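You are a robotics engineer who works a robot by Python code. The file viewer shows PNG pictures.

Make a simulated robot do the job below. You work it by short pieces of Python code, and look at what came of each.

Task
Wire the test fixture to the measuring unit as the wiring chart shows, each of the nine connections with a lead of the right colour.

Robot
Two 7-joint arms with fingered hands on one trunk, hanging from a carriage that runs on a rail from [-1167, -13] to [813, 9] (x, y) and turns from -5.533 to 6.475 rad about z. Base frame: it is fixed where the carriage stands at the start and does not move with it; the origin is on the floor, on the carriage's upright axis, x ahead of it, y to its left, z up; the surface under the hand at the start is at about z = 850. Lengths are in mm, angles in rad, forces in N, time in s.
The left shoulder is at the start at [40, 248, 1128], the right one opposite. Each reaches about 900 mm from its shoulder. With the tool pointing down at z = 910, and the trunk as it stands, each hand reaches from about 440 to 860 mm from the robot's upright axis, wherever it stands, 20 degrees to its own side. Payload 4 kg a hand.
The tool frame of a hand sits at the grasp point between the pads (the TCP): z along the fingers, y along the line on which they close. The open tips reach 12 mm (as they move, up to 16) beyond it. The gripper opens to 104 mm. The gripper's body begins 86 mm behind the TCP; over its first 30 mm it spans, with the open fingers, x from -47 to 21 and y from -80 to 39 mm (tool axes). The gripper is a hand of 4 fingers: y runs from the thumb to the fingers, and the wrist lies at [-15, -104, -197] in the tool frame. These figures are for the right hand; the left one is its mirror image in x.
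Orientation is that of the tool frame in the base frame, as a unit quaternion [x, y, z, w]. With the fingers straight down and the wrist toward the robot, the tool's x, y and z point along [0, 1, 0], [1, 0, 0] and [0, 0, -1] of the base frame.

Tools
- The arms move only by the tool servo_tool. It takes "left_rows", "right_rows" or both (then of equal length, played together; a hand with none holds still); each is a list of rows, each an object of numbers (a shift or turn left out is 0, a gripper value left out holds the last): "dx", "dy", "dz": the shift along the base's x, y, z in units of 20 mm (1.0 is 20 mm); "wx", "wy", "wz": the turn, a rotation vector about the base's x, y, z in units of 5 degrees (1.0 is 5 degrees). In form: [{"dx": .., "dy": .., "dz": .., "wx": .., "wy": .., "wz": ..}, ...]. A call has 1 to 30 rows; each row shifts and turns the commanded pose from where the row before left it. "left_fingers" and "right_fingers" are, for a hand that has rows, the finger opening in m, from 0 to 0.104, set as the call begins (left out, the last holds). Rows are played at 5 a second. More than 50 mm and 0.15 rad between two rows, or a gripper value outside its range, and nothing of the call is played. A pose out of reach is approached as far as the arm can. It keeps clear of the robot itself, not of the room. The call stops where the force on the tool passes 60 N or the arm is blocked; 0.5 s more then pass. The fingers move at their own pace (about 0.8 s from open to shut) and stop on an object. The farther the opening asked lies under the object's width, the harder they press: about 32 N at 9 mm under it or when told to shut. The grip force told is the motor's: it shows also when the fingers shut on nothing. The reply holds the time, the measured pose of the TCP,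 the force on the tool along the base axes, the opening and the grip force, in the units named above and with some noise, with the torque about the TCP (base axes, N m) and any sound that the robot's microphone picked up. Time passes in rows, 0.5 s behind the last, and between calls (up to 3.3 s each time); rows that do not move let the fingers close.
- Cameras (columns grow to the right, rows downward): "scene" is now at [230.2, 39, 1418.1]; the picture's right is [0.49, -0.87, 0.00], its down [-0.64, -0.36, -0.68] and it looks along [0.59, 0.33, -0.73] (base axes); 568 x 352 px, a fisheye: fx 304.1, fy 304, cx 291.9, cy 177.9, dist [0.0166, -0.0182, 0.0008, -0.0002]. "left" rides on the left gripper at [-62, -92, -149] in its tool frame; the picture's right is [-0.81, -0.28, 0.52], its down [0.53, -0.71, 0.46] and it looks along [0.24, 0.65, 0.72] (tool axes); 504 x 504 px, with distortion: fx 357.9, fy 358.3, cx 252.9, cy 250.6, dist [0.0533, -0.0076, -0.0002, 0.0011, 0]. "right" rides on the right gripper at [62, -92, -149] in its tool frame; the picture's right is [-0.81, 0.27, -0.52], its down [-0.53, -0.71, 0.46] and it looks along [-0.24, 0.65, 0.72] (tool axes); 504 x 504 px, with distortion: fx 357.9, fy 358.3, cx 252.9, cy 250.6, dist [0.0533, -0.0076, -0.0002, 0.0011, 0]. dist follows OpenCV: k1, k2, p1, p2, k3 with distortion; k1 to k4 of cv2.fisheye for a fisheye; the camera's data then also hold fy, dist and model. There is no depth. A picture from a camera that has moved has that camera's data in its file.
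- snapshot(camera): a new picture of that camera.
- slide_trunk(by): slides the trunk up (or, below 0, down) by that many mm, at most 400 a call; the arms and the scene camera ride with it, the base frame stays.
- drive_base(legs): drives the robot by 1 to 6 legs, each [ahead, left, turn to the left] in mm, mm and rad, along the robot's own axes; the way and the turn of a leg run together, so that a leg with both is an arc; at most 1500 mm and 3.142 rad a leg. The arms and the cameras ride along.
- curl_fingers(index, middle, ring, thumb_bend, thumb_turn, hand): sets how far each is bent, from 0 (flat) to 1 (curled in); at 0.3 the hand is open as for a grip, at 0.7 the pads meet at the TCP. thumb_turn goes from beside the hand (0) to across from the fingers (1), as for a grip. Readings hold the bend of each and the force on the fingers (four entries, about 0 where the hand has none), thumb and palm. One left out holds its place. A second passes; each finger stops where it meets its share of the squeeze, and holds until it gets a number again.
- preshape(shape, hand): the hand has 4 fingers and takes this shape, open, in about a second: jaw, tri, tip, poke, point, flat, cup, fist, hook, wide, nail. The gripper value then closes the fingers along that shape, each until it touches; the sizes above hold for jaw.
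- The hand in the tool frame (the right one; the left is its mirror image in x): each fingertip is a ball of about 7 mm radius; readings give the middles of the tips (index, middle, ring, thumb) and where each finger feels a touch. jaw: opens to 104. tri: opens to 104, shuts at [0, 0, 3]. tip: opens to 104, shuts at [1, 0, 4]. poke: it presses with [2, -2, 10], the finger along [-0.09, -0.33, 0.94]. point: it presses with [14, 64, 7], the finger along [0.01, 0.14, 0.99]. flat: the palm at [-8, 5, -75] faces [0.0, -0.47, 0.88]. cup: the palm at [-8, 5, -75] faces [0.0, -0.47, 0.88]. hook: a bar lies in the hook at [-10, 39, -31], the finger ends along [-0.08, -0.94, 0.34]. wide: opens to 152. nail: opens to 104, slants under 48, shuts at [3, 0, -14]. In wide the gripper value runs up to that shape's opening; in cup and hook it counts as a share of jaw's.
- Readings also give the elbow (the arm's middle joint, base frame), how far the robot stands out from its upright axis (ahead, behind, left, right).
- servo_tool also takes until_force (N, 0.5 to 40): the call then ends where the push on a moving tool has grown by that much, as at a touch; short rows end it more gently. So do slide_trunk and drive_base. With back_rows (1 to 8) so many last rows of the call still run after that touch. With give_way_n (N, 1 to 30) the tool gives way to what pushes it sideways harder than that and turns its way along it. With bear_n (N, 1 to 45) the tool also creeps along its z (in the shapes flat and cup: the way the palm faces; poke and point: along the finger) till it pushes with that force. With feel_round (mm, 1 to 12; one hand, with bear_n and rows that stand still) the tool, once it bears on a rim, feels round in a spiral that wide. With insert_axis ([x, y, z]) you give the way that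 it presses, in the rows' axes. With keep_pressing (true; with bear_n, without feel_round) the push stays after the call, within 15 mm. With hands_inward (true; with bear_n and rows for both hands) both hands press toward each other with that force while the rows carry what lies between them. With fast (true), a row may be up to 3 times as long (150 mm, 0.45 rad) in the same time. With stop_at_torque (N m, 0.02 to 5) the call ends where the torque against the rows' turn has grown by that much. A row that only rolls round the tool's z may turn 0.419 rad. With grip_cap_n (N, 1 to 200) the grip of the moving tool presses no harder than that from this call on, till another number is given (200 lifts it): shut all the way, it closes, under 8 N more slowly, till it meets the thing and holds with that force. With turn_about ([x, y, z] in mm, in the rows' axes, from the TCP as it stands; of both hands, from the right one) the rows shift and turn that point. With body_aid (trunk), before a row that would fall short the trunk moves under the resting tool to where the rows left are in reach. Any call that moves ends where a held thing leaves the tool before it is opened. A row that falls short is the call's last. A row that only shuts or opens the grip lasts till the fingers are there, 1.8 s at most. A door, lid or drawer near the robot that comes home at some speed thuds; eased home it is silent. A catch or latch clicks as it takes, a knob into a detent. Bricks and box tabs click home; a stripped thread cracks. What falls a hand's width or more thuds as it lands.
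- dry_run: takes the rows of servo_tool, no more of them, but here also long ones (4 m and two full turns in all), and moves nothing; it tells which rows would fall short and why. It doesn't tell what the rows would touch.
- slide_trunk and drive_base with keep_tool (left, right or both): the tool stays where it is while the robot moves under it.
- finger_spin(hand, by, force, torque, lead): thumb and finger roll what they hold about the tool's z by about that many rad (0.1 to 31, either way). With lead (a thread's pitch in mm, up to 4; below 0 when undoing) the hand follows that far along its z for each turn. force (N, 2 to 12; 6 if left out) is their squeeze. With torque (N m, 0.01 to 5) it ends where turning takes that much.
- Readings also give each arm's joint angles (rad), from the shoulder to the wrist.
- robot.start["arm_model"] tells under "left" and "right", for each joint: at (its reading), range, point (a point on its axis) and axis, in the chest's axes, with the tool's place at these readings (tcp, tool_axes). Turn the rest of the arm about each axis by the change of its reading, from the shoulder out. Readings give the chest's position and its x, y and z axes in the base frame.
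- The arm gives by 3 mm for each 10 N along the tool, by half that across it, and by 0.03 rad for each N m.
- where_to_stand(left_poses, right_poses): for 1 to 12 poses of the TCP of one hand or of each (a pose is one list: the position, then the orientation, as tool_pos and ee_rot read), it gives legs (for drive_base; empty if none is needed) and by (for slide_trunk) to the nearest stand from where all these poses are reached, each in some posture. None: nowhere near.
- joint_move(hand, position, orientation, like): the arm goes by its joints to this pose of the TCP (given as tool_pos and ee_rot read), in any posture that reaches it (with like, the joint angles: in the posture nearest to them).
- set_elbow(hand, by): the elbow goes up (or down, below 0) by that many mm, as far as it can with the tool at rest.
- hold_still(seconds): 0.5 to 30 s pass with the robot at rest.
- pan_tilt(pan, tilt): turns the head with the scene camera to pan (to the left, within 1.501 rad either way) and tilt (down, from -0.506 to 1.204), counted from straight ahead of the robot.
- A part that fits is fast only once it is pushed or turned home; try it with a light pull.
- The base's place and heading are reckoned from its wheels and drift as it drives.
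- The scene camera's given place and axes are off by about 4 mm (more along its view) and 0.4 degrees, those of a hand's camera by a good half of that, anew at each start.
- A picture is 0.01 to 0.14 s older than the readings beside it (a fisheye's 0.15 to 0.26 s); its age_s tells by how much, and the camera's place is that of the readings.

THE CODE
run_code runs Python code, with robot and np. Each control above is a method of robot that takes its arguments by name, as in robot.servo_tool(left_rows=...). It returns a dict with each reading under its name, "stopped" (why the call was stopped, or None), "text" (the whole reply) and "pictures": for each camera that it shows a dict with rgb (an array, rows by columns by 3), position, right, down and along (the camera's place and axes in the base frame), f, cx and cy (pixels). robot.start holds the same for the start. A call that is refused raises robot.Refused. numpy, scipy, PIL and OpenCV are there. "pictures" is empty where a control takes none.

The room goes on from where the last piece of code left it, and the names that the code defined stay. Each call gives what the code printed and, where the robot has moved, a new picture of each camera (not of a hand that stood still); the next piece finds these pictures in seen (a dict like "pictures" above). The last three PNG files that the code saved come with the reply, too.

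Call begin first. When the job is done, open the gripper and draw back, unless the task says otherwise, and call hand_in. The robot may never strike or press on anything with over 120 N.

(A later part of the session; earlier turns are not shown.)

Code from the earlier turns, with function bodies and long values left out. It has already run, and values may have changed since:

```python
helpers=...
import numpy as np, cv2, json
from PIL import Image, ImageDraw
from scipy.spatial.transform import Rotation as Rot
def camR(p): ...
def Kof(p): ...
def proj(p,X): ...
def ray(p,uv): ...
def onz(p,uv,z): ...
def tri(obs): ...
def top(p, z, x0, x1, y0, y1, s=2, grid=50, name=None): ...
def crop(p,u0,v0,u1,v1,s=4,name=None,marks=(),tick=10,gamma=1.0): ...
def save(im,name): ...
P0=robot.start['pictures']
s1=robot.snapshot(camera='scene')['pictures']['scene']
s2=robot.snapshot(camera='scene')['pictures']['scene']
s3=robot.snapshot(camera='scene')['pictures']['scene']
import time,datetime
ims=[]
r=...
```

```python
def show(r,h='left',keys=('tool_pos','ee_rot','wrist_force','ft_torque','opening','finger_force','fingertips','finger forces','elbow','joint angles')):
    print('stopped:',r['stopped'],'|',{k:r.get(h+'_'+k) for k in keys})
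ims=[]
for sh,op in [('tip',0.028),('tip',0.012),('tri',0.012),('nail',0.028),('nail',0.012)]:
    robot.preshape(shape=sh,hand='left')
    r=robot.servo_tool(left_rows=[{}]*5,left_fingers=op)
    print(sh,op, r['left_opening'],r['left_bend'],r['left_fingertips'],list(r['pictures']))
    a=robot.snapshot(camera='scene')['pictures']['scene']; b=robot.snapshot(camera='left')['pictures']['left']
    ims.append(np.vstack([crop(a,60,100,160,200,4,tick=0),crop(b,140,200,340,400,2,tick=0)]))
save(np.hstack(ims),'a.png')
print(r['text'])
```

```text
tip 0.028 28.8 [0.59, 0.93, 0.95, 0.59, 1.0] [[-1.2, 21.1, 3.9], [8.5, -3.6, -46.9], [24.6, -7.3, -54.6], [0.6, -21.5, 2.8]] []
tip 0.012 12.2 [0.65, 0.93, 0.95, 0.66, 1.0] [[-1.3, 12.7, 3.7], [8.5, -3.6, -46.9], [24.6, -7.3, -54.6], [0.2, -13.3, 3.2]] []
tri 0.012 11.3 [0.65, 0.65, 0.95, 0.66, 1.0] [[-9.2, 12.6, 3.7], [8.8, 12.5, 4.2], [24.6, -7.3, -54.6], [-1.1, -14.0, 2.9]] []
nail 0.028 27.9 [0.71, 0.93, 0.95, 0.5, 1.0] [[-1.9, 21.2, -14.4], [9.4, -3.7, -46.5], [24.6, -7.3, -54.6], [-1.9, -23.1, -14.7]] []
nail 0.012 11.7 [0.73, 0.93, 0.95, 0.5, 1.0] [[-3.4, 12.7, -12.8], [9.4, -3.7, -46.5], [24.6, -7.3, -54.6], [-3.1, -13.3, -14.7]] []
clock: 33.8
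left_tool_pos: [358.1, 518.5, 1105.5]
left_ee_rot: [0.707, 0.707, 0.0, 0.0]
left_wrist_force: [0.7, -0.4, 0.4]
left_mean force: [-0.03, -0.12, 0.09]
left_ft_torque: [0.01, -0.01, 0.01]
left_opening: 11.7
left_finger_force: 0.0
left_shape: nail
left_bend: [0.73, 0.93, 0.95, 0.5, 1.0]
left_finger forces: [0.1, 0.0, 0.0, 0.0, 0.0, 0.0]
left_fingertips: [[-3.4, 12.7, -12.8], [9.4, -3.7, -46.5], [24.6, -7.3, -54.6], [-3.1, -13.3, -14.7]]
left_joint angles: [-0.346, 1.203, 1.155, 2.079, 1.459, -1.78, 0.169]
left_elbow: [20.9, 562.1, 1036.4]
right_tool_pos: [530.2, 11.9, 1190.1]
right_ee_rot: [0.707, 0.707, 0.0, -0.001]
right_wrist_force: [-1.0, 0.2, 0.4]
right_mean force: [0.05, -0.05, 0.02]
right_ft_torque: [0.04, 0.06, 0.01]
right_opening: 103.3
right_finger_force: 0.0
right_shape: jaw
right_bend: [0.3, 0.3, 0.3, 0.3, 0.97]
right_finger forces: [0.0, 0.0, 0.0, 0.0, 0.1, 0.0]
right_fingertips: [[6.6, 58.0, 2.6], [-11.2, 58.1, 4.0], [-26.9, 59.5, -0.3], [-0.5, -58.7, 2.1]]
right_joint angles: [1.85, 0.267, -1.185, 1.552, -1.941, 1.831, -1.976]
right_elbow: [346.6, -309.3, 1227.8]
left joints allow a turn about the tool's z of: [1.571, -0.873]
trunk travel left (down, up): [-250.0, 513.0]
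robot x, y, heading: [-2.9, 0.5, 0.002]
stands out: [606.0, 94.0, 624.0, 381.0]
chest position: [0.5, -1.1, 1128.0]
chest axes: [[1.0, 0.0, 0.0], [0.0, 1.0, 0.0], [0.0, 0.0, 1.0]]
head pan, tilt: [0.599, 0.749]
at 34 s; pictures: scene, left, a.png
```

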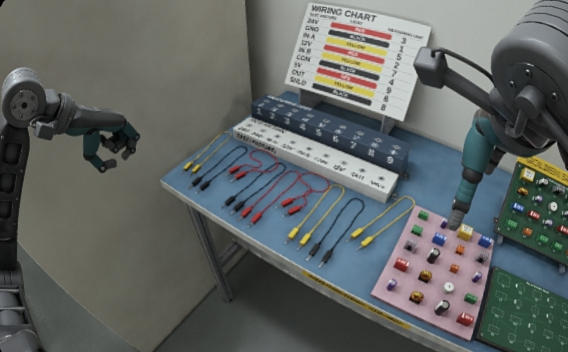

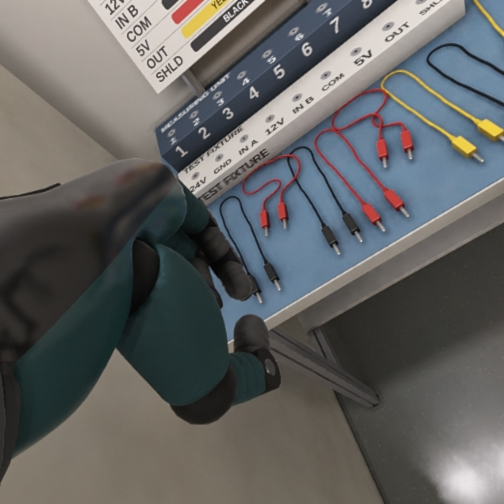

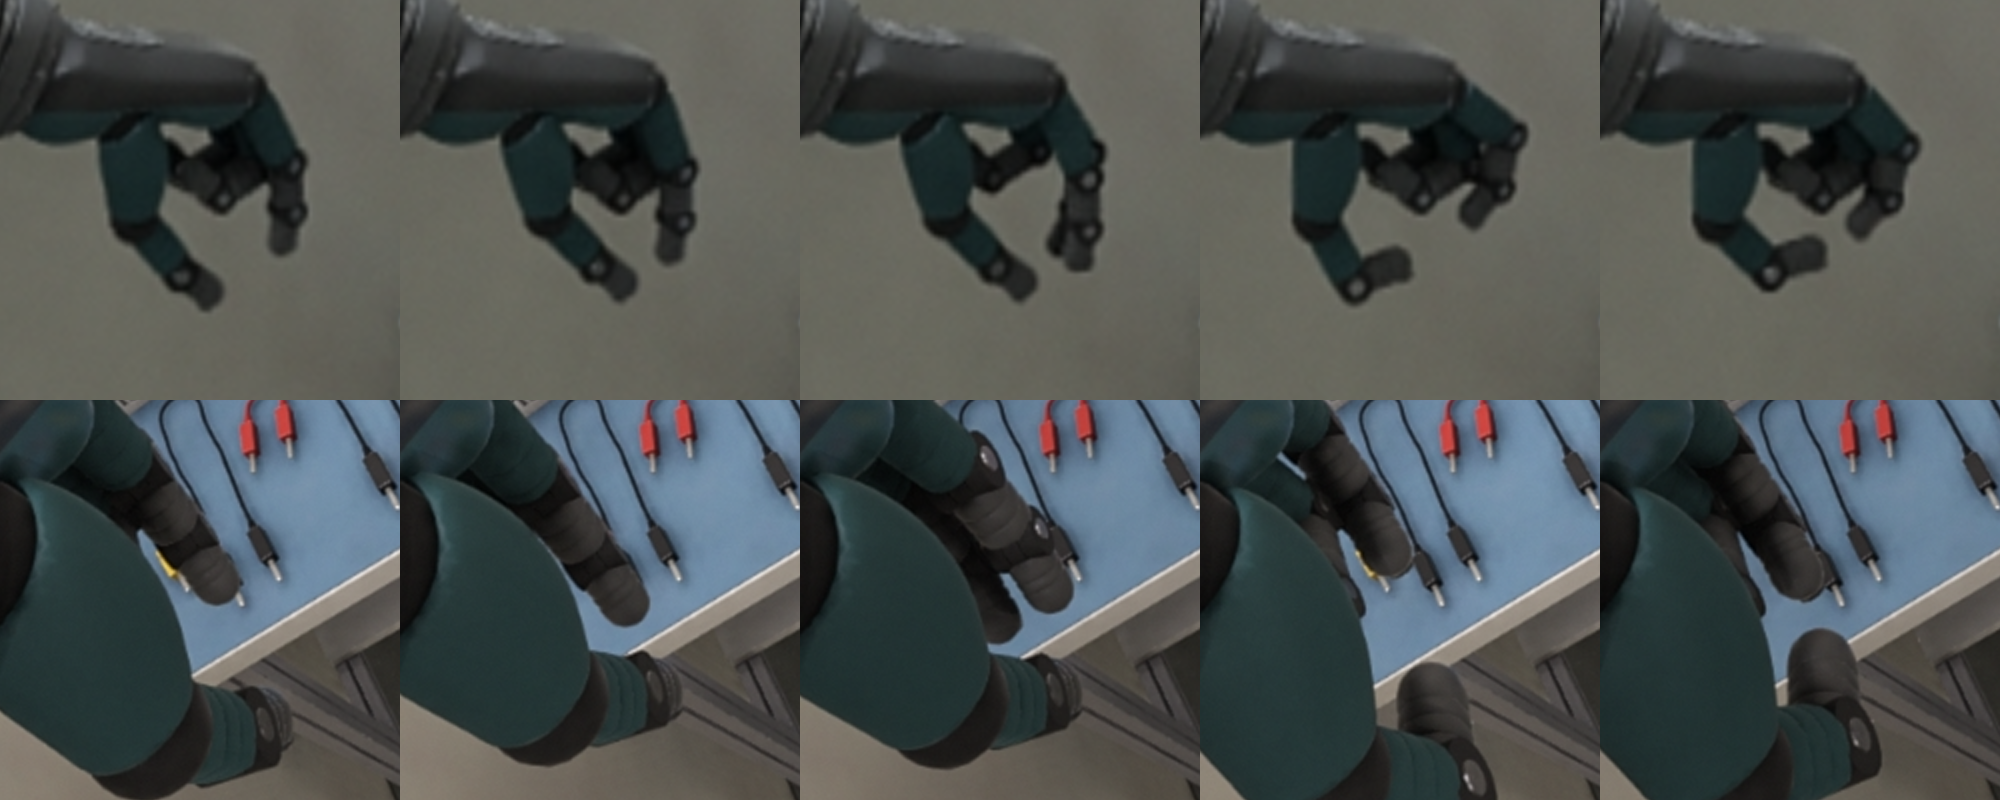

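```python
kin = r'''
AM=robot.start['arm_model']
def rodr(a,t):
    a=np.asarray(a,float); a=a/np.linalg.norm(a); K=np.array([[0,-a[2],a[1]],[a[2],0,-a[0]],[-a[1],a[0],0]])
    return np.eye(3)+np.sin(t)*K+(1-np.cos(t))*K@K
_A={h:dict(at=np.array(m['at']),rng=np.array(m['range']),pt=np.array(m['point']),ax=np.array(m['axis'])/np.linalg.norm(m['axis'],axis=1,keepdims=True),tcp=np.array(m['tcp']),R=Rot.from_matrix(np.array(m['tool_axes']).T).as_matrix()) for h,m in AM.items()}
for h in _A:
    _A[h]['K']=[np.array([[0,-a[2],a[1]],[a[2],0,-a[0]],[-a[1],a[0],0]]) for a in _A[h]['ax']]
    _A[h]['K2']=[k@k for k in _A[h]['K']]
def fk(h,q):
    m=_A[h]; R=np.eye(3); t=np.zeros(3); pts=[];axs=[]
    for i in range(7):
        pts.append(R@m['pt'][i]+t); axs.append(R@m['ax'][i])
        d=q[i]-m['at'][i]; Ri=np.eye(3)+np.sin(d)*m['K'][i]+(1-np.cos(d))*m['K2'][i]
        t=t+R@(m['pt'][i]-Ri@m['pt'][i]); R=R@Ri
    return R@m['tcp']+t, R@m['R'], np.array(pts), np.array(axs)
def logR(R): return cv2.Rodrigues(R)[0].ravel()
def ik(h,p,R,q0,it=60,center=0.15):
    m=_A[h]; q=np.array(q0,float); lo,hi=m['rng'].T; mid=(lo+hi)/2; half=(hi-lo)/2
    for k in range(it):
        pc,Rc,pts,axs=fk(h,q)
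        e=np.r_[(p-pc)/300,logR(R@Rc.T)]
        J=np.vstack([np.cross(axs,pc-pts).T/300,axs.T])
        Ji=J.T@np.linalg.inv(J@J.T+2e-3*np.eye(6))
        dq=Ji@e
        if center and k<it-8:
            g=-((q-mid)/half)**5/half
            dq+=center*(np.eye(7)-Ji@J)@g*3
        n=np.abs(dq).max()
        if n>.4: dq*=.4/n
        q=np.clip(q+dq,lo+.01,hi-.01)
        if n<1e-4: break
    pc,Rc,pts,axs=fk(h,q)
    err=np.linalg.norm(p-pc)+300*np.linalg.norm(logR(R@Rc.T))
    return q,err,np.minimum(q-lo,hi-q).min(),pts
def Rz(a): return rodr([0,0,1],a)
def Ry(a): return rodr([0,1,0],a)
def Rx(a): return rodr([1,0,0],a)
def ikw(h,p,R,stand,q0,**k):
    c=np.array([stand[0],0.011*stand[0],stand[2]]); Rc=Rz(stand[1])
    q,err,mar,pts=ik(h,Rc.T@(np.array(p,float)-c),Rc.T@R,q0,**k)
    return q,err,mar,pts@Rc.T+c
def frame(y,z):
    y=np.array(y,float);z=np.array(z,float);z/=np.linalg.norm(z);y-=z*(y@z);y/=np.linalg.norm(y)
    return np.stack([np.cross(y,z),y,z],1)
D=np.pi/180
'''
open('kin.py','w').write(kin); exec(kin)
for h in ['left','right']:
    print(fk(h,robot.start[h+'_joint angles'])[0], robot.start[h+'_tool_pos'])
    print(np.round(fk(h,np.zeros(7))[2]), np.round(fk(h,np.zeros(7))[3],2))
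rng=np.random.default_rng(0)
def best(h,p,R,stand,n=5):
    out=None
    lo,hi=_A[h]['rng'].T
    for i in range(n):
        q0=_A[h]['at'] if i==0 else rng.uniform(lo*.7+hi*.3*0,hi*.7)
        q,err,mar,pts=ikw(h,p,R,stand,q0,it=40)
        if err<2 and pts[:,1].max()<725 and (out is None or mar>out[1]): out=(q,mar,pts)
    return out
t=time.time()
for h,sy in [('left',1),('left',-1),('right',1),('right',-1)]:
    R0=frame([0,sy,0],[0,0,-1]); Rp=Ry(45*D)@R0; Ri=Ry(-45*D)@R0
    for stand in [(200,0,1200),(300,.5,1200),(300,1.0,1200),(500,1.0,1250),(500,1.57,1250)]:
        o=[]
        for p,R in [((600,670,865),Rp),((575,400,865),Rp),((640,150,865),Rp),((825,630,915),Ri),((920,630,955),Ri),((920,190,955),Ri),((825,190,915),Ri)]:
            b=best(h,p,R,stand); o.append('--' if b is None else '%.2f'%b[1])
        print(h,sy,stand,o)
print(time.time()-t, Rp[:,2],Ri[:,2])
```

```text
[358.81992621 517.66997212 -23.19990865] [358.1, 518.5, 1105.5]
[[  40.  176.    0.]
 [  40.  248.    0.]
 [  40.  248.  -97.]
 [  71.  248. -324.]
 [  40.  248. -437.]
 [  40.  248. -676.]
 [  40.  248. -731.]] [[ 0. -1.  0.]
 [ 1.  0. -0.]
 [ 0. -0.  1.]
 [ 0. -1. -0.]
 [ 0. -0.  1.]
 [ 0. -1. -0.]
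 [ 0. -0.  1.]]
[529.79350872  12.31350741  62.5270867 ] [530.3, 11.9, 1190.1]
[[  40. -176.    0.]
 [  40. -248.    0.]
 [  40. -248.  -97.]
 [  71. -248. -324.]
 [  40. -248. -437.]
 [  40. -248. -676.]
 [  40. -248. -731.]] [[ 0. -1.  0.]
 [-1.  0.  0.]
 [-0.  0. -1.]
 [ 0. -1. -0.]
 [-0.  0. -1.]
 [ 0. -1. -0.]
 [ 0.  0. -1.]]
left 1 (200, 0, 1200) ['0.45', '0.07', '0.04', '0.91', '0.97', '0.36', '0.38']
left 1 (300, 0.5, 1200) ['0.29', '0.15', '--', '0.53', '0.62', '0.24', '0.24']
left 1 (300, 1.0, 1200) ['--', '--', '--', '--', '--', '--', '--']
left 1 (500, 1.0, 1250) ['0.30', '0.08', '--', '0.02', '0.45', '0.19', '0.36']
left 1 (500, 1.57, 1250) ['--', '0.03', '--', '--', '--', '--', '0.22']
left -1 (200, 0, 1200) ['--', '0.29', '0.58', '--', '--', '0.98', '0.75']
left -1 (300, 0.5, 1200) ['--', '0.14', '0.43', '--', '--', '0.55', '0.77']
left -1 (300, 1.0, 1200) ['--', '--', '--', '--', '--', '--', '0.18']
left -1 (500, 1.0, 1250) ['--', '0.22', '0.34', '--', '--', '0.49', '0.61']
left -1 (500, 1.57, 1250) ['--', '--', '--', '--', '--', '--', '0.20']
right 1 (200, 0, 1200) ['--', '--', '0.29', '--', '--', '0.25', '0.45']
right 1 (300, 0.5, 1200) ['--', '0.45', '0.68', '--', '--', '0.63', '0.43']
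right 1 (300, 1.0, 1200) ['--', '0.65', '0.31', '0.41', '--', '0.21', '0.04']
right 1 (500, 1.0, 1250) ['--', '0.71', '0.10', '0.21', '0.38', '--', '--']
right 1 (500, 1.57, 1250) ['1.06', '0.30', '--', '0.55', '0.63', '--', '--']
right -1 (200, 0, 1200) ['--', '--', '--', '--', '--', '--', '--']
right -1 (300, 0.5, 1200) ['--', '--', '0.17', '--', '--', '0.18', '0.17']
right -1 (300, 1.0, 1200) ['--', '0.10', '0.36', '--', '--', '0.10', '0.16']
right -1 (500, 1.0, 1250) ['--', '0.26', '0.53', '--', '--', '0.20', '0.26']
right -1 (500, 1.57, 1250) ['--', '0.76', '0.15', '--', '--', '--', '0.21']
13.427064657211304 [-0.70710678  0.         -0.70710678] [ 0.70710678  0.         -0.70710678]
at 34 s; pictures: none, as the robot has not moved
```

```python
t=time.time()
h='left'
R0=frame([0,1,0],[0,0,-1])
import itertools
res=[]
def best2(h,p,R,stand,seeds):
    out=None
    for q0 in seeds:
        q,err,mar,pts=ikw(h,p,R,stand,q0,it=40)
        if err<2 and pts[:,1].max()<715 and (out is None or mar>out[1]): out=(q,mar,pts)
    return out
for tilt in [35,45]:
    Rp=Ry(tilt*D)@R0; Ri=Ry((tilt-90)*D)@R0
    for p,R in [((600,670,865),Rp),((575,400,865),Rp),((640,150,865),Rp),((825,630,915),Ri),((920,630,955),Ri),((920,190,955),Ri),((825,190,915),Ri)]:
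        sols=[]
        lo,hi=_A[h]['rng'].T
        for i in range(12):
            q,err,mar,pts=ikw(h,p,R,(200,0,1200),rng.uniform(lo*.7,hi*.7),it=60)
            if err<2 and not any(np.abs(q-s).max()<.4 for s in sols):
                sols.append(q); print(tilt,p,np.round(q,2),'%.2f'%mar,np.round(pts[3]),np.round(pts[5]))
print(time.time()-t)
```

```text
35 (600, 670, 865) [ 1.1   1.23 -1.4   1.26  0.85 -1.83  1.41] 0.17 [ 365.  546. 1142.] [ 701.  565. 1035.]
35 (600, 670, 865) [ 0.8   0.05  0.97  1.26 -1.44 -1.48  0.36] 0.45 [484. 291. 988.] [ 701.  566. 1035.]
35 (600, 670, 865) [ 1.66  0.05  2.18  1.26  0.19  0.83 -2.29] 0.38 [ 563.  292. 1211.] [ 701.  565. 1035.]
35 (600, 670, 865) [ 1.47 -0.05  1.91  1.26  0.63  0.9  -2.52] 0.36 [ 563.  265. 1158.] [ 701.  565. 1035.]
35 (600, 670, 865) [ 1.46  1.22 -1.9   1.26 -2.11  1.74 -1.66] 0.27 [ 378.  545. 1175.] [ 701.  565. 1035.]
35 (575, 400, 865) [ 0.34 -0.3   0.35  1.8  -1.38 -2.    0.5 ] 0.01 [371. 165. 914.] [ 676.  296. 1035.]
35 (575, 400, 865) [-1.11  2.45  0.46  1.8  -1.4   1.59 -0.95] 0.04 [ 484.  447. 1290.] [ 676.  296. 1035.]
35 (575, 400, 865) [-1.11  2.44  0.46  1.8   1.73 -1.6   2.19] 0.04 [ 483.  448. 1289.] [ 676.  296. 1035.]
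35 (575, 400, 865) [ 1.73  0.94 -2.23  1.8  -1.67  1.89 -0.94] 0.12 [ 450.  499. 1215.] [ 676.  296. 1035.]
35 (575, 400, 865) [ 1.7   0.96 -2.18  1.8   1.45 -1.92  2.2 ] 0.09 [ 448.  502. 1208.] [ 676.  295. 1035.]
35 (640, 150, 865) [ 1.69  0.19 -2.22  1.35 -1.19  1.85 -0.76] 0.16 [ 563.  288. 1220.] [ 741.   46. 1035.]
35 (825, 630, 915) [ 0.18  0.65  0.17  1.53 -0.05 -0.92  1.91] 0.98 [315. 452. 955.] [ 655.  525. 1016.]
35 (920, 630, 955) [ 0.64  0.81 -0.33  1.17  0.05 -0.89  2.09] 0.91 [ 401.  478. 1031.] [ 750.  525. 1056.]
35 (920, 630, 955) [ 0.76  0.13  0.67  1.18  2.71  0.76 -1.9 ] 0.16 [477. 312. 986.] [ 750.  525. 1056.]
35 (920, 630, 955) [ 1.65 -0.03  2.13  1.17  2.75  0.27  2.68] 0.11 [ 565.  266. 1208.] [ 750.  526. 1056.]
35 (920, 630, 955) [ 0.67  0.28  0.44  1.17 -0.33 -0.82  1.44] 0.68 [453. 352. 975.] [ 750.  525. 1056.]
35 (920, 630, 955) [ 0.89  0.    0.92  1.18 -0.53 -0.68  1.  ] 0.40 [ 505.  276. 1011.] [ 750.  526. 1056.]
35 (920, 190, 955) [ 0.58 -0.08 -0.36  1.41  2.32  1.41 -0.96] 0.32 [440. 213. 945.] [ 750.   86. 1056.]
35 (920, 190, 955) [ 0.61  0.   -0.46  1.41 -0.72 -1.47  2.25] 0.40 [449. 237. 951.] [ 750.   85. 1056.]
35 (920, 190, 955) [ 1.73  0.29 -2.22  1.41  0.77 -1.44 -2.98] 0.02 [ 556.  321. 1234.] [ 750.   85. 1056.]
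35 (825, 190, 915) [ 0.27 -0.04 -0.41  1.74  2.24  1.46 -0.96] 0.36 [354. 225. 896.] [ 655.   86. 1016.]
35 (825, 190, 915) [ 1.73  0.37 -2.28  1.74  0.71 -1.61 -2.75] 0.25 [ 550.  346. 1230.] [ 655.   85. 1016.]
45 (600, 670, 865) [ 1.39  1.1  -1.86  1.09  1.02 -1.83  1.33] 0.18 [ 409.  526. 1160.] [ 729.  565. 1015.]
45 (600, 670, 865) [ 0.84  0.1   0.95  1.09 -1.57 -1.54  0.37] 0.47 [490. 306. 999.] [ 729.  566. 1015.]
45 (600, 670, 865) [ 1.13 -0.02  1.45  1.09  1.04  1.25 -2.69] 0.31 [ 536.  274. 1065.] [ 729.  565. 1015.]
45 (600, 670, 865) [ 0.79  0.13  0.87  1.09  1.67  1.59 -2.76] 0.24 [480. 316. 990.] [ 729.  565. 1015.]
45 (600, 670, 865) [ 1.45  1.09 -1.95  1.09 -2.07  1.81 -1.79] 0.20 [ 413.  525. 1167.] [ 729.  565. 1015.]
45 (575, 400, 865) [ 0.41 -0.33  0.42  1.66 -1.52 -2.    0.42] 0.01 [391. 159. 926.] [ 704.  296. 1015.]
45 (575, 400, 865) [ 1.71  0.84 -2.28  1.66  1.59 -1.94  2.07] 0.07 [ 475.  476. 1214.] [ 704.  295. 1015.]
45 (575, 400, 865) [ 1.73  0.83 -2.31  1.66 -1.54  1.92 -1.07] 0.09 [ 477.  474. 1218.] [ 704.  296. 1015.]
45 (640, 150, 865) [ 1.62  0.13 -2.22  1.18  2.   -1.97  2.22] 0.04 [ 565.  270. 1196.] [ 769.   45. 1015.]
45 (825, 630, 915) [ 0.38  0.34  0.42  1.5  -0.19 -1.07  1.4 ] 0.74 [378. 371. 931.] [ 675.  525. 1044.]
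45 (825, 630, 915) [ 0.49  1.19 -0.6   1.5   0.32 -1.01  2.32] 0.68 [ 326.  545. 1091.] [ 675.  525. 1044.]
45 (825, 630, 915) [ 1.57 -0.17  1.99  1.5  -0.54 -0.47 -0.28] 0.23 [ 564.  222. 1186.] [ 675.  526. 1044.]
45 (825, 630, 915) [ 0.58  0.04  0.75  1.5   2.76  0.97 -2.12] 0.10 [437. 285. 943.] [ 675.  525. 1044.]
45 (825, 630, 915) [ 1.23 -0.25  1.57  1.5  -0.6  -0.65  0.22] 0.16 [ 543.  202. 1092.] [ 675.  526. 1044.]
45 (825, 630, 915) [-1.08  2.02  0.44  1.5   0.56 -0.77  2.94] 0.06 [ 386.  538. 1247.] [ 675.  526. 1044.]
45 (825, 630, 915) [ 1.32  1.32 -1.68  1.5  -2.69  0.91 -0.53] 0.17 [ 346.  557. 1169.] [ 675.  526. 1044.]
45 (825, 630, 915) [ 0.75 -0.1   0.97  1.5  -0.47 -0.89  0.79] 0.30 [474. 244. 973.] [ 675.  526. 1044.]
45 (920, 630, 955) [ 0.94  0.06  0.84  1.1   2.47  0.84 -2.08] 0.39 [ 512.  291. 1026.] [ 770.  525. 1084.]
45 (920, 630, 955) [ 0.81  0.2   0.56  1.1  -0.48 -0.94  1.26] 0.61 [ 486.  332. 1003.] [ 770.  525. 1084.]
45 (920, 630, 955) [ 0.71  0.48  0.14  1.1  -0.19 -1.02  1.57] 0.88 [ 449.  403. 1002.] [ 770.  525. 1084.]
45 (920, 190, 955) [ 0.94  0.28 -0.93  1.35 -0.12 -1.72  2.44] 0.28 [ 508.  315. 1027.] [ 770.   85. 1084.]
45 (920, 190, 955) [ 0.7  -0.02 -0.44  1.35 -0.63 -1.59  2.11] 0.38 [470. 232. 970.] [ 770.   85. 1084.]
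45 (920, 190, 955) [ 0.65 -0.14 -0.3   1.35  2.36  1.52 -1.12] 0.27 [458. 198. 963.] [ 770.   86. 1084.]
45 (920, 190, 955) [ 1.68  0.33 -2.06  1.35 -2.3   1.49 -0.09] 0.50 [ 555.  331. 1220.] [ 770.   86. 1084.]
45 (825, 190, 915) [ 1.8   0.36 -2.28  1.71  0.9  -1.53 -2.91] 0.09 [ 549.  342. 1251.] [ 675.   85. 1044.]
45 (825, 190, 915) [ 0.37 -0.03 -0.42  1.71 -0.78 -1.63  2.05] 0.37 [382. 228. 908.] [ 675.   85. 1044.]
5.490974426269531
at 34 s; pictures: none, as the robot has not moved
```

```python
kin2 = r'''
_Z={}
for h in ['left','right']:
    p,R,pts,axs=fk(h,np.zeros(7))
    _Z[h]=dict(S=pts[1],E=pts[3],W=pts[5],tcp=p,R=R,ax=np.round(axs))
def vR(a,t):
    a=np.asarray(a,float);K=np.array([[0,-a[2],a[1]],[a[2],0,-a[0]],[-a[1],a[0],0]]); t=np.asarray(t)[...,None,None]
    return np.eye(3)+np.sin(t)*K+(1-np.cos(t))*(K@K)
def wrap(a): return (a+np.pi)%(2*np.pi)-np.pi
PSI=np.arange(0,360,5)*np.pi/180
def aik(h,p,R,stand):
    "all solutions: q (n,7), margin (n), elbow (n,3) world"
    z=_Z[h]; c=np.array([stand[0],0.011*stand[0],stand[2]]); Rc=Rz(stand[1])
    p=Rc.T@(np.array(p,float)-c); R=Rc.T@R
    Rt=R@z['R'].T; W=p+Rt@(z['W']-z['tcp']); v=W-z['S']; d=np.linalg.norm(v)
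    a=z['E']-z['S']; b=z['W']-z['E']; a[1]=0;b[1]=0; la=np.linalg.norm(a);lb=np.linalg.norm(b)
    cs=(d*d-la*la-lb*lb)/(2*la*lb)
    if abs(cs)>1: return np.zeros((0,7)),np.zeros(0),np.zeros((0,3))
    q4=np.arccos(cs)+np.arccos(a@b/la/lb)
    R4=vR(z['ax'][3],q4); v0=a+R4@b; u0=v0/np.linalg.norm(v0); u=v/d
    k=np.cross(u0,u); R0=rodr(k,np.arctan2(np.linalg.norm(k),u0@u))
    Rs=vR(u,PSI)@R0
    s2=z['ax'][1][0]; s3=z['ax'][2][2]; s5=z['ax'][4][2]; s7=z['ax'][6][2]
    e=Rot.from_matrix(Rs).as_euler('YXZ')
    w=Rot.from_matrix(np.swapaxes(Rs@R4,1,2)@Rt).as_euler('ZYZ')
    E=(Rs@a+z['S'])@Rc.T+c
    Q=[]
    for ee in (e,np.c_[e[:,0]+np.pi,np.pi-e[:,1],e[:,2]+np.pi]):
        for ww in (w,np.c_[w[:,0]+np.pi,-w[:,1],w[:,2]+np.pi]):
            Q.append(wrap(np.c_[-ee[:,0],s2*ee[:,1],s3*ee[:,2],np.full(len(e),q4),s5*ww[:,0],-ww[:,1],s7*ww[:,2]]))
    Q=np.vstack(Q); E=np.tile(E,(4,1)); lo,hi=_A[h]['rng'].T
    lo=lo.copy(); lo[3]=0.25
    m=np.minimum(Q-lo,hi-Q).min(1)
    ok=m>0
    return Q[ok],m[ok],E[ok]
'''
open('kin2.py','w').write(kin2); exec(kin2)
import warnings; warnings.filterwarnings('ignore')
for h in ['left','right']:
    Q,m,E=aik(h,robot.start[h+'_tool_pos'],Rot.from_quat(robot.start[h+'_ee_rot']).as_matrix(),(0,0,1128))
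    i=np.abs(Q-robot.start[h+'_joint angles']).sum(1).argmin(); print(np.round(Q[i],2),robot.start[h+'_joint angles'],E[i],_Z[h]['ax'].tolist())
def marg(h,p,R,st):
    Q,m,E=aik(h,p,R,st); ok=(E[:,1]<700)&(E[:,2]>1000)&(Q[:,1]>0.0)&(Q[:,0]>-.6)
    return m[ok].max() if ok.any() else -1
picks=[((595,688,865),10),((575,595,865),0),((670,540,865),-10),((570,400,865),0),((650,340,865),-20),((570,190,865),0),((650,130,865),-15)]
socks=[(825,630,915),(920,630,955),(920,410,955),(825,410,915),(920,190,955),(825,190,915)]
t=time.time()
for h,sy in [('right',1),('left',1)]:
    R0=frame([0,sy,0],[0,0,-1]); Rp=Ry(45*D)@R0; Ri=Ry(-45*D)@R0
    res=[]
    for xr in [100,200,300,400,500,600]:
        for hd in ([.3,.5,.7,.9,1.1,1.3,1.5] if h=='right' else [-1.2,-.9,-.6,-.3,0,.3]):
            for zc in [1130,1230,1330,1430]:
                st=(xr,hd,zc)
                a=[marg(h,p,Rz(y*D)@Rp,st) for p,y in picks]
                if np.sort(a)[2]<0: continue
                b=[max(marg(h,p,Rz(y*D)@Ri,st) for y in (0,30,60)) for p in socks]
                res.append((np.mean(np.minimum(a+b,.4)),st,np.round(a,2),np.round(b,2)))
    res.sort(key=lambda x:-x[0])
    print(h,sy)
    for x in res[:8]: print('%.2f'%x[0],*x[1:])
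print(time.time()-t)
```

```text
[-0.27  1.19  1.1   2.08  1.44 -1.81  0.17] [-0.346, 1.203, 1.155, 2.079, 1.459, -1.78, 0.169] [  28.15813936  559.67207652 1032.58073988] [[0.0, -1.0, 0.0], [1.0, 0.0, -0.0], [0.0, -0.0, 1.0], [0.0, -1.0, -0.0], [0.0, -0.0, 1.0], [0.0, -1.0, -0.0], [0.0, -0.0, 1.0]]
[ 1.87  0.28 -1.21  1.55 -1.92  1.81 -1.97] [1.85, 0.267, -1.185, 1.552, -1.941, 1.831, -1.976] [ 342.49811456 -309.16331548 1232.89286873] [[0.0, -1.0, 0.0], [-1.0, 0.0, 0.0], [-0.0, 0.0, -1.0], [0.0, -1.0, -0.0], [-0.0, 0.0, -1.0], [0.0, -1.0, -0.0], [0.0, 0.0, -1.0]]
right 1
0.34 (200, 1.5, 1130) [0.05 1.   0.92 0.47 0.35 0.13 0.26] [1.1  0.86 0.76 0.63 0.49 0.42]
0.33 (300, 1.5, 1230) [0.33 1.08 0.92 0.44 0.28 0.09 0.18] [1.12 1.13 0.72 0.48 0.5  0.25]
0.30 (500, 1.5, 1330) [0.19 0.99 0.9  0.56 0.35 0.24 0.23] [0.94 0.98 0.34 0.4  0.1  0.05]
0.29 (200, 1.5, 1330) [-1.    0.64  0.77  0.88  0.69  0.58  0.69] [0.84 0.55 0.97 0.93 0.66 0.66]
0.29 (300, 1.3, 1330) [-1.    0.62  0.88  0.82  0.63  0.42  0.45] [0.87 0.7  0.98 0.78 0.66 0.46]
0.29 (300, 1.5, 1430) [-1.    0.39  0.67  1.03  0.89  0.72  0.8 ] [0.79 0.65 1.12 0.94 0.84 0.73]
0.29 (400, 1.5, 1430) [-1.    0.6   0.91  0.92  0.75  0.62  0.65] [0.97 0.95 0.81 0.72 0.6  0.39]
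0.29 (200, 1.3, 1230) [-1.    0.69  0.86  0.77  0.61  0.36  0.43] [0.81 0.41 1.03 0.9  0.61 0.53]
left 1
0.40 (300, -0.6, 1430) [0.53 1.01 0.79 0.68 0.5  0.55 0.41] [0.95 0.75 0.64 0.58 0.53 0.56]
0.40 (500, -0.9, 1430) [0.6  0.72 0.71 0.63 0.53 0.51 0.59] [0.69 0.91 0.52 0.51 0.39 0.49]
0.40 (400, -0.6, 1430) [0.81 0.98 0.87 0.63 0.51 0.57 0.45] [0.91 0.9  0.45 0.48 0.49 0.37]
0.40 (400, -0.9, 1430) [0.56 0.73 0.71 0.66 0.59 0.54 0.58] [0.82 0.96 0.71 0.66 0.35 0.48]
0.40 (600, -0.9, 1430) [0.54 0.38 0.42 0.43 0.52 0.58 0.61] [0.76 0.73 0.37 0.44 0.39 0.47]
0.40 (100, -0.9, 1130) [0.51 0.71 0.8  0.57 0.55 0.4  0.34] [0.9  0.87 0.79 0.74 0.58 0.43]
0.40 (500, -0.3, 1430) [1.04 0.7  0.63 0.55 0.38 0.46 0.39] [0.72 0.69 0.48 0.4  0.48 0.36]
0.39 (200, -0.9, 1330) [0.41 0.67 0.87 0.65 0.65 0.47 0.33] [0.89 0.93 0.72 0.69 0.55 0.4 ]
6.057831048965454
at 34 s; pictures: none, as the robot has not moved
```

```python
h='right'
R0=frame([0,1,0],[0,0,-1]); Rp=Ry(40*D)@R0; Ri=Ry(-50*D)@R0
res=[]
picks=[((600,690,865),10),((575,595,865),0),((670,540,865),-10),((570,400,865),25),((570,400,865),-25),((650,340,865),-20),((570,190,865),0),((650,130,865),-15)]
for xr in [250,300,350,400,450,500]:
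    for hd in [1.3,1.45,1.6,1.75,1.9]:
        for zc in [1230,1280,1330,1380,1430]:
            st=(xr,hd,zc)
            a=[marg(h,p,Rz(y*D)@Rp,st) for p,y in picks]
            if min(a)<0: continue
            b=[max(marg(h,p,Rz(y*D)@Ri,st) for y in (0,20)) for p in socks]
            res.append((min(a+b),st,np.round(a,2),np.round(b,2)))
res.sort(key=lambda x:-x[0])
for x in res[:10]: print('%.2f'%x[0],*x[1:])
L,Rr,S=P0['left'],P0['right'],P0['scene']
crop(L,340,0,504,170,6,'a.png'); crop(Rr,0,0,200,310,4,'b.png')
```

```text
0.39 (250, 1.9, 1330) [0.5  1.06 0.79 0.78 0.41 0.56 0.46 0.54] [1.   1.04 0.56 0.46 0.51 0.39]
0.34 (400, 1.9, 1430) [0.4  1.09 1.03 0.85 0.61 0.62 0.57 0.69] [0.99 1.02 0.51 0.54 0.35 0.34]
0.29 (350, 1.9, 1380) [0.6  1.05 0.94 0.74 0.45 0.51 0.45 0.58] [0.96 1.01 0.47 0.42 0.39 0.29]
0.28 (500, 1.9, 1430) [0.55 1.13 0.92 0.79 0.62 0.56 0.54 0.62] [0.94 0.89 0.4  0.52 0.28 0.31]
0.28 (450, 1.9, 1430) [0.5  1.12 0.91 0.81 0.56 0.58 0.55 0.64] [0.95 0.95 0.44 0.52 0.28 0.32]
0.27 (250, 1.9, 1280) [0.71 0.93 0.83 0.65 0.27 0.42 0.32 0.45] [0.89 1.03 0.53 0.34 0.47 0.27]
0.26 (400, 1.9, 1380) [0.7  0.99 0.85 0.68 0.43 0.45 0.39 0.51] [0.88 0.93 0.37 0.37 0.3  0.26]
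0.24 (400, 1.75, 1380) [0.48 1.1  0.92 0.74 0.47 0.46 0.38 0.46] [0.94 0.97 0.4  0.43 0.25 0.24]
0.24 (350, 1.75, 1380) [0.34 1.11 1.   0.8  0.49 0.52 0.42 0.52] [0.99 1.06 0.49 0.46 0.35 0.24]
0.23 (300, 1.75, 1330) [0.48 1.06 0.95 0.72 0.37 0.44 0.33 0.28] [0.97 1.1  0.49 0.38 0.35 0.23]
at 34 s; pictures: a.png, b.png
```

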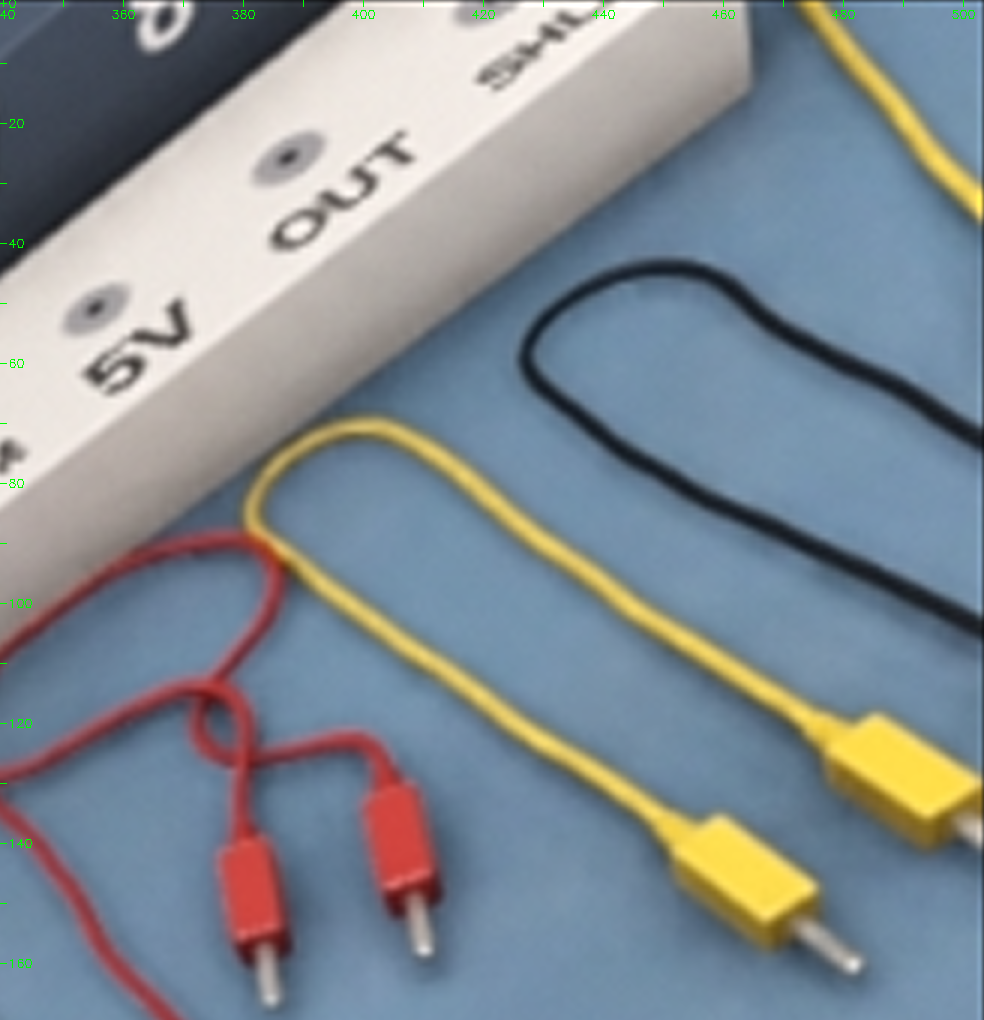

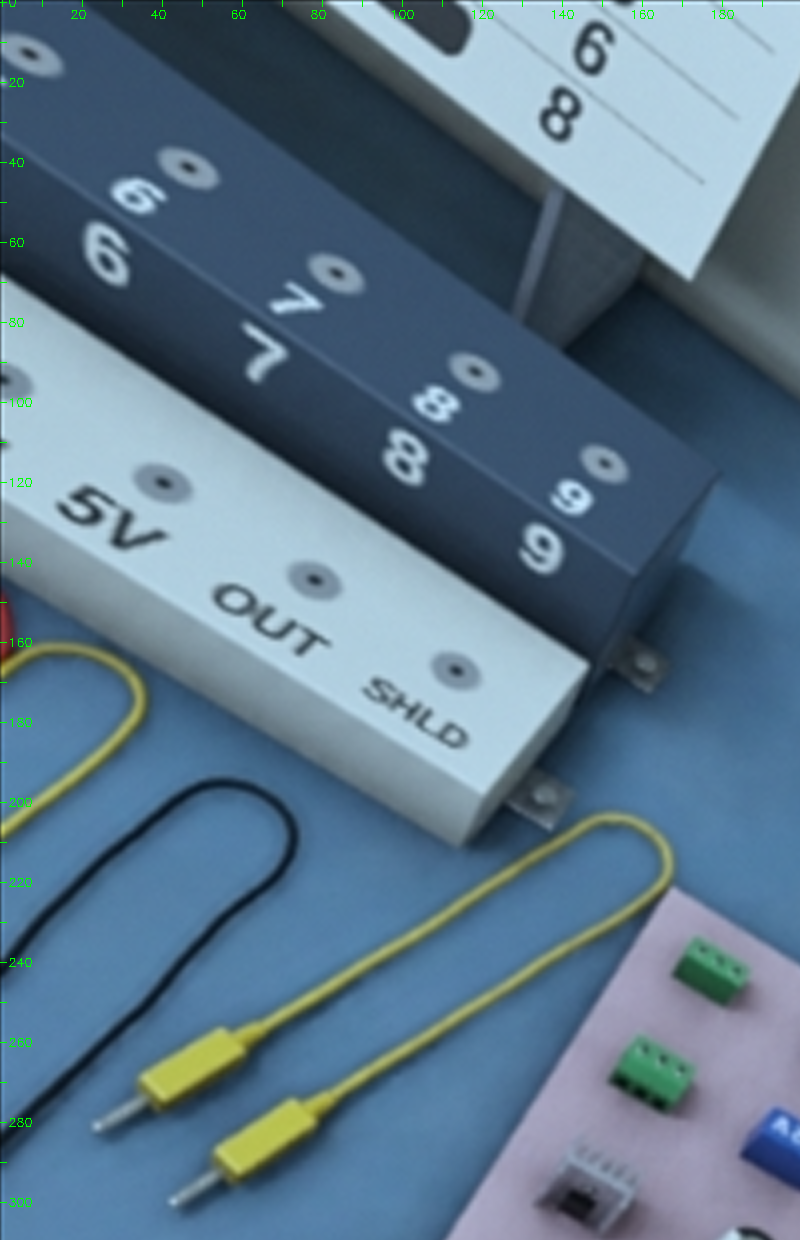

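```python
print('OUT',tri([(L,(387.3,25.8)),(Rr,(78.3,144.4))]))
print('5V',tri([(L,(355.2,50.8)),(Rr,(40.3,120.2))]))
print('corner',tri([(L,(464.5,15)),(Rr,(114,211.5))]))
for hd in [1.4,1.55,1.7]:
  for zc in [1180,1230,1280,1330,1380,1430]:
    st=(380,hd,zc)
    a=[marg(h,p,Rz(y*D)@Rp,st) for p,y in picks]
    b=[max(marg(h,p,Rz(y*D)@Ri,st) for y in (0,20)) for p in socks]
    print(st,np.round(a,2),np.round(b,2))
mv = r'''
ST={'r':robot.start}
LOG=[]
def upd(r):
    ST['r']=r; return r
def pose(h='right',r=None):
    r=r or ST['r']; return np.array(r[h+'_tool_pos'],float),Rot.from_quat(r[h+'_ee_rot']).as_matrix()
def quat(R): return Rot.from_matrix(R).as_quat().tolist()
def mkrows(dp,dw,n): 
    return [dict(dx=float(dp[0]/n/20),dy=float(dp[1]/n/20),dz=float(dp[2]/n/20),wx=float(dw[0]/n/5/D),wy=float(dw[1]/n/5/D),wz=float(dw[2]/n/5/D)) for i in range(n)]
def brief(r,h='right'):
    print(' ',h,'stop:',r['stopped'],'pos',r[h+'_tool_pos'],'F',r.get(h+'_mean force',r[h+'_wrist_force']),'open',r[h+'_opening'],'grip',r[h+'_finger_force'],'q',np.round(r[h+'_joint angles'],2).tolist(),'elb',np.round(r[h+'_elbow']).tolist(),'cz',r['chest position'][2],*[(k,r[k]) for k in r if 'sound' in k or 'heard' in k])
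def rowsto(h,p,R,step=25,rstep=.1,frm=None):
    p0,R0=frm or pose(h)
    p=p0 if p is None else np.array(p,float); R=R0 if R is None else R
    dp=p-p0; dw=Rot.from_matrix(R@R0.T).as_rotvec()
    n=int(max(1,np.ceil(np.linalg.norm(dp)/step),np.ceil(np.linalg.norm(dw)/rstep)))
    return mkrows(dp,dw,n)
def play(h,rows,fingers=None,quiet=False,**k):
    for i in range(0,len(rows),30):
        a={h+'_rows':rows[i:i+30]}
        if fingers is not None: a[h+'_fingers']=fingers
        r=upd(robot.servo_tool(**a,**k))
        if r['stopped']: break
    if not quiet or r['stopped']: brief(r,h)
    return r
def go(h,p=None,R=None,step=25,rstep=.1,fingers=None,quiet=False,**k):
    return play(h,rowsto(h,p,R,step,rstep),fingers,quiet,**k)
def snap(c):
    r=upd(robot.snapshot(camera=c)); p=dict(r['pictures'][c])
    if c!='scene': p['tp'],p['tR']=pose(c,r); p['tips']=r[c+'_fingertips']
    return p
'''
open('mv.py','w').write(mv); exec(mv)
r=upd(robot.slide_trunk(by=220)); brief(r,'left')
r=upd(robot.preshape(shape='tip',hand='left'))
rows=rowsto('left',(330,280,1200),None)
print(robot.dry_run(left_rows=rows)['text'])
```

```text
OUT (array([827.57548791, 237.55205652, 888.15233654]), [[1.7, 1.0], [0.1, -2.1]])
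5V (array([825.79608301, 293.70408588, 889.37672928]), [[1.7, 1.1], [0.1, -2.3]])
corner (array([786.77868887, 146.17359516, 847.49917182]), [[2.1, 0.9], [0.2, -2.1]])
(380, 1.4, 1180) [ 0.56  0.96  0.73  0.51  0.11  0.05 -1.   -1.  ] [ 0.88  0.96  0.27  0.21 -1.   -1.  ]
(380, 1.4, 1230) [ 0.39  1.05  0.82  0.6   0.21  0.16 -1.   -1.  ] [ 0.95  1.01  0.32  0.29 -1.   -1.  ]
(380, 1.4, 1280) [-1.    1.1   0.93  0.7   0.33  0.28  0.09  0.1 ] [ 1.04  1.08  0.4   0.39  0.01 -1.  ]
(380, 1.4, 1330) [-1.    0.95  1.06  0.83  0.47  0.42  0.25 -1.  ] [1.11 1.08 0.49 0.5  0.13 0.09]
(380, 1.4, 1380) [-1.    0.76  1.04  0.99  0.63  0.58  0.41  0.43] [0.97 0.95 0.61 0.64 0.26 0.25]
(380, 1.4, 1430) [-1.    0.49  0.83  1.07  0.8   0.75  0.59  0.6 ] [0.78 0.78 0.75 0.79 0.41 0.42]
(380, 1.55, 1180) [ 0.83  0.81  0.61  0.39  0.01 -1.   -1.   -1.  ] [ 0.73  0.81  0.16  0.1  -1.   -1.  ]
(380, 1.55, 1230) [ 0.72  0.89  0.69  0.48  0.12  0.09 -1.   -1.  ] [ 0.79  0.86  0.22  0.18 -1.   -1.  ]
(380, 1.55, 1280) [ 0.55  1.    0.8   0.59  0.25 -1.    0.06  0.12] [ 0.88  0.93  0.3   0.29  0.   -1.  ]
(380, 1.55, 1330) [ 0.27  1.12  0.93  0.72  0.39  0.37  0.22 -1.  ] [0.99 1.03 0.4  0.41 0.12 0.08]
(380, 1.55, 1380) [-1.    0.95  1.09  0.88  0.55  0.52  0.39  0.44] [1.13 1.12 0.52 0.54 0.26 0.24]
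(380, 1.55, 1430) [-1.    0.74  0.98  1.05  0.73  0.7   0.57  0.62] [0.96 0.97 0.66 0.7  0.41 0.41]
(380, 1.7, 1180) [ 1.03  0.67  0.5   0.29 -1.   -1.   -1.   -1.  ] [ 0.62  0.77  0.08  0.   -1.   -1.  ]
(380, 1.7, 1230) [ 0.94  0.76  0.59  0.39  0.05  0.04 -1.    0.02] [ 0.67  0.82  0.14  0.09 -1.   -1.  ]
(380, 1.7, 1280) [0.8  0.87 0.7  0.5  0.18 0.18 0.06 0.16] [ 0.75  0.86  0.22  0.2   0.03 -1.  ]
(380, 1.7, 1330) [0.62 1.   0.83 0.63 0.33 0.33 0.22 0.31] [0.86 0.93 0.32 0.32 0.14 0.1 ]
(380, 1.7, 1380) [0.32 1.1  0.98 0.79 0.49 0.49 0.39 0.47] [1.   1.02 0.45 0.46 0.28 0.25]
(380, 1.7, 1430) [-1.    0.91  1.1   0.96  0.67  0.66  0.57  0.65] [1.11 1.1  0.59 0.62 0.42 0.42]
  left stop: None pos [358.8, 517.7, 1324.1] F [0.2, -0.6, 0.6] open 11.7 grip 0.1 q [-0.34, 1.21, 1.16, 2.08, 1.46, -1.78, 0.17] elb [23.0, 563.0, 1257.0] cz 1345.2
left hand would fall short: row 7, 8, 9, 10, 11 (row 7: joint 4 at its end (1 is at the shoulder); short by 18.0 mm and 0.0 rad; the last pose is in reach with the trunk moved by -150.0 mm; with body_aid the robot looks for a place from which the rows are in reach)
left fingertips at the last pose, as now bent (base frame): [[385.0, 280.0, 1197.0], [326.0, 289.0, 1247.0], [323.0, 305.0, 1255.0], [270.0, 280.0, 1199.0]]
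at 39 s; pictures: scene, right, left
```

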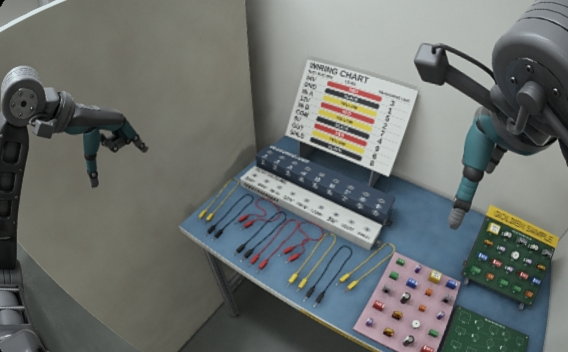

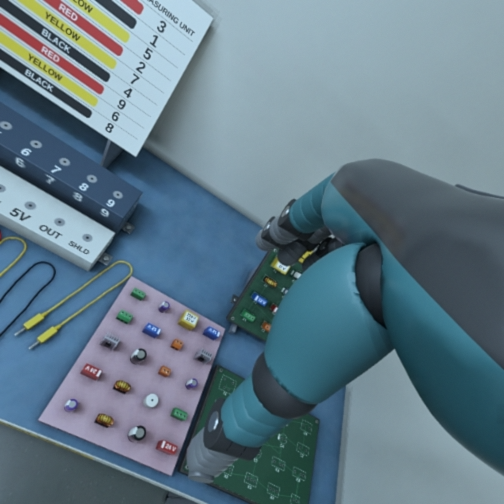

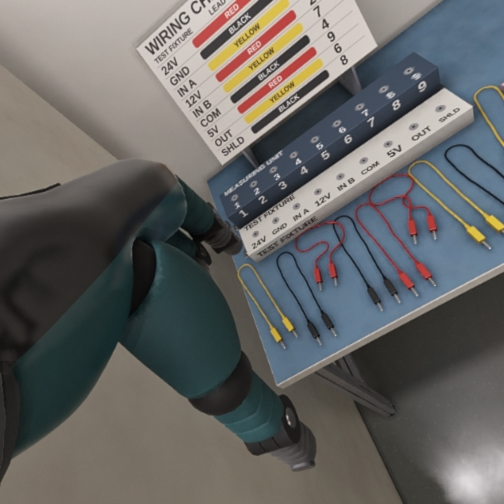

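```python
P1=dict(seen)
crop(P1['left'],130,0,400,180,5,'a.png',tick=0)
rows=rowsto('left',(440,300,1230),None)
print(robot.dry_run(left_rows=rows)['text'])
r=play('left',rows,fingers=0.02)
r=upd(robot.preshape(shape='tip',hand='right'))
r=upd(robot.drive_base(legs=[[380,0,0],[0,0,1.55]]))
print(r['text'])
r=upd(robot.pan_tilt(pan=-0.95,tilt=0.95))
```

```text
every row is in reach
left fingertips at the last pose, as now bent (base frame): [[497.0, 300.0, 1227.0], [436.0, 309.0, 1277.0], [433.0, 325.0, 1285.0], [380.0, 300.0, 1229.0]]
  left stop: None pos [440.8, 301.6, 1227.4] F [-0.2, 0.1, 0.3] open 20.9 grip 0.0 q [-0.51, 1.71, 0.74, 2.36, 1.3, -1.24, 0.95] elb [90.0, 564.0, 1393.0] cz 1347.9
clock: 51.5
left_tool_pos: [93.0, 454.6, 1228.5]
left_ee_rot: [0.017, 1.0, 0.0, 0.001]
left_wrist_force: [-0.1, -0.1, 0.6]
left_ft_torque: [0.01, 0.05, -0.03]
left_opening: 20.9
left_finger_force: 0.1
left_shape: tip
left_bend: [0.62, 0.93, 0.95, 0.62, 1.0]
left_finger forces: [0.1, 0.0, 0.1, 0.1, 0.0, 0.1]
left_fingertips: [[0.0, 16.9, 3.9], [9.4, -3.7, -46.5], [24.6, -7.3, -54.6], [-0.3, -18.1, 3.1]]
left_joint angles: [-0.504, 1.703, 0.738, 2.365, 1.304, -1.243, 0.948]
left_elbow: [-185.5, 113.0, 1392.7]
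right_tool_pos: [385.4, 534.2, 1411.1]
right_ee_rot: [0.015, 1.0, -0.001, 0.0]
right_wrist_force: [0.0, 0.3, -0.1]
right_ft_torque: [0.05, 0.02, 0.02]
right_opening: 97.7
right_finger_force: 0.0
right_shape: tip
right_bend: [0.31, 0.93, 0.95, 0.3, 0.97]
right_finger forces: [0.0, 0.0, 0.0, 0.0, 0.0, 0.1]
right_fingertips: [[0.3, 57.6, 2.0], [-8.7, -3.9, -47.6], [-24.9, -6.7, -55.5], [-0.4, -59.8, 1.4]]
right_joint angles: [1.852, 0.267, -1.183, 1.55, -1.941, 1.833, -1.977]
right_elbow: [698.4, 337.2, 1449.0]
trunk travel left (down, up): [-469.0, 294.0]
robot x, y, heading: [377.2, 2.4, 1.542]
stands out: [597.0, 94.0, 641.0, 381.0]
chest position: [381.3, 3.9, 1346.2]
chest axes: [[0.0316, 0.9995, 0.0], [-0.9995, 0.0316, 0.0], [0.0, 0.0, 1.0]]
head pan, tilt: [0.599, 0.749]
at 54 s; pictures: scene, right, left, a.png
```

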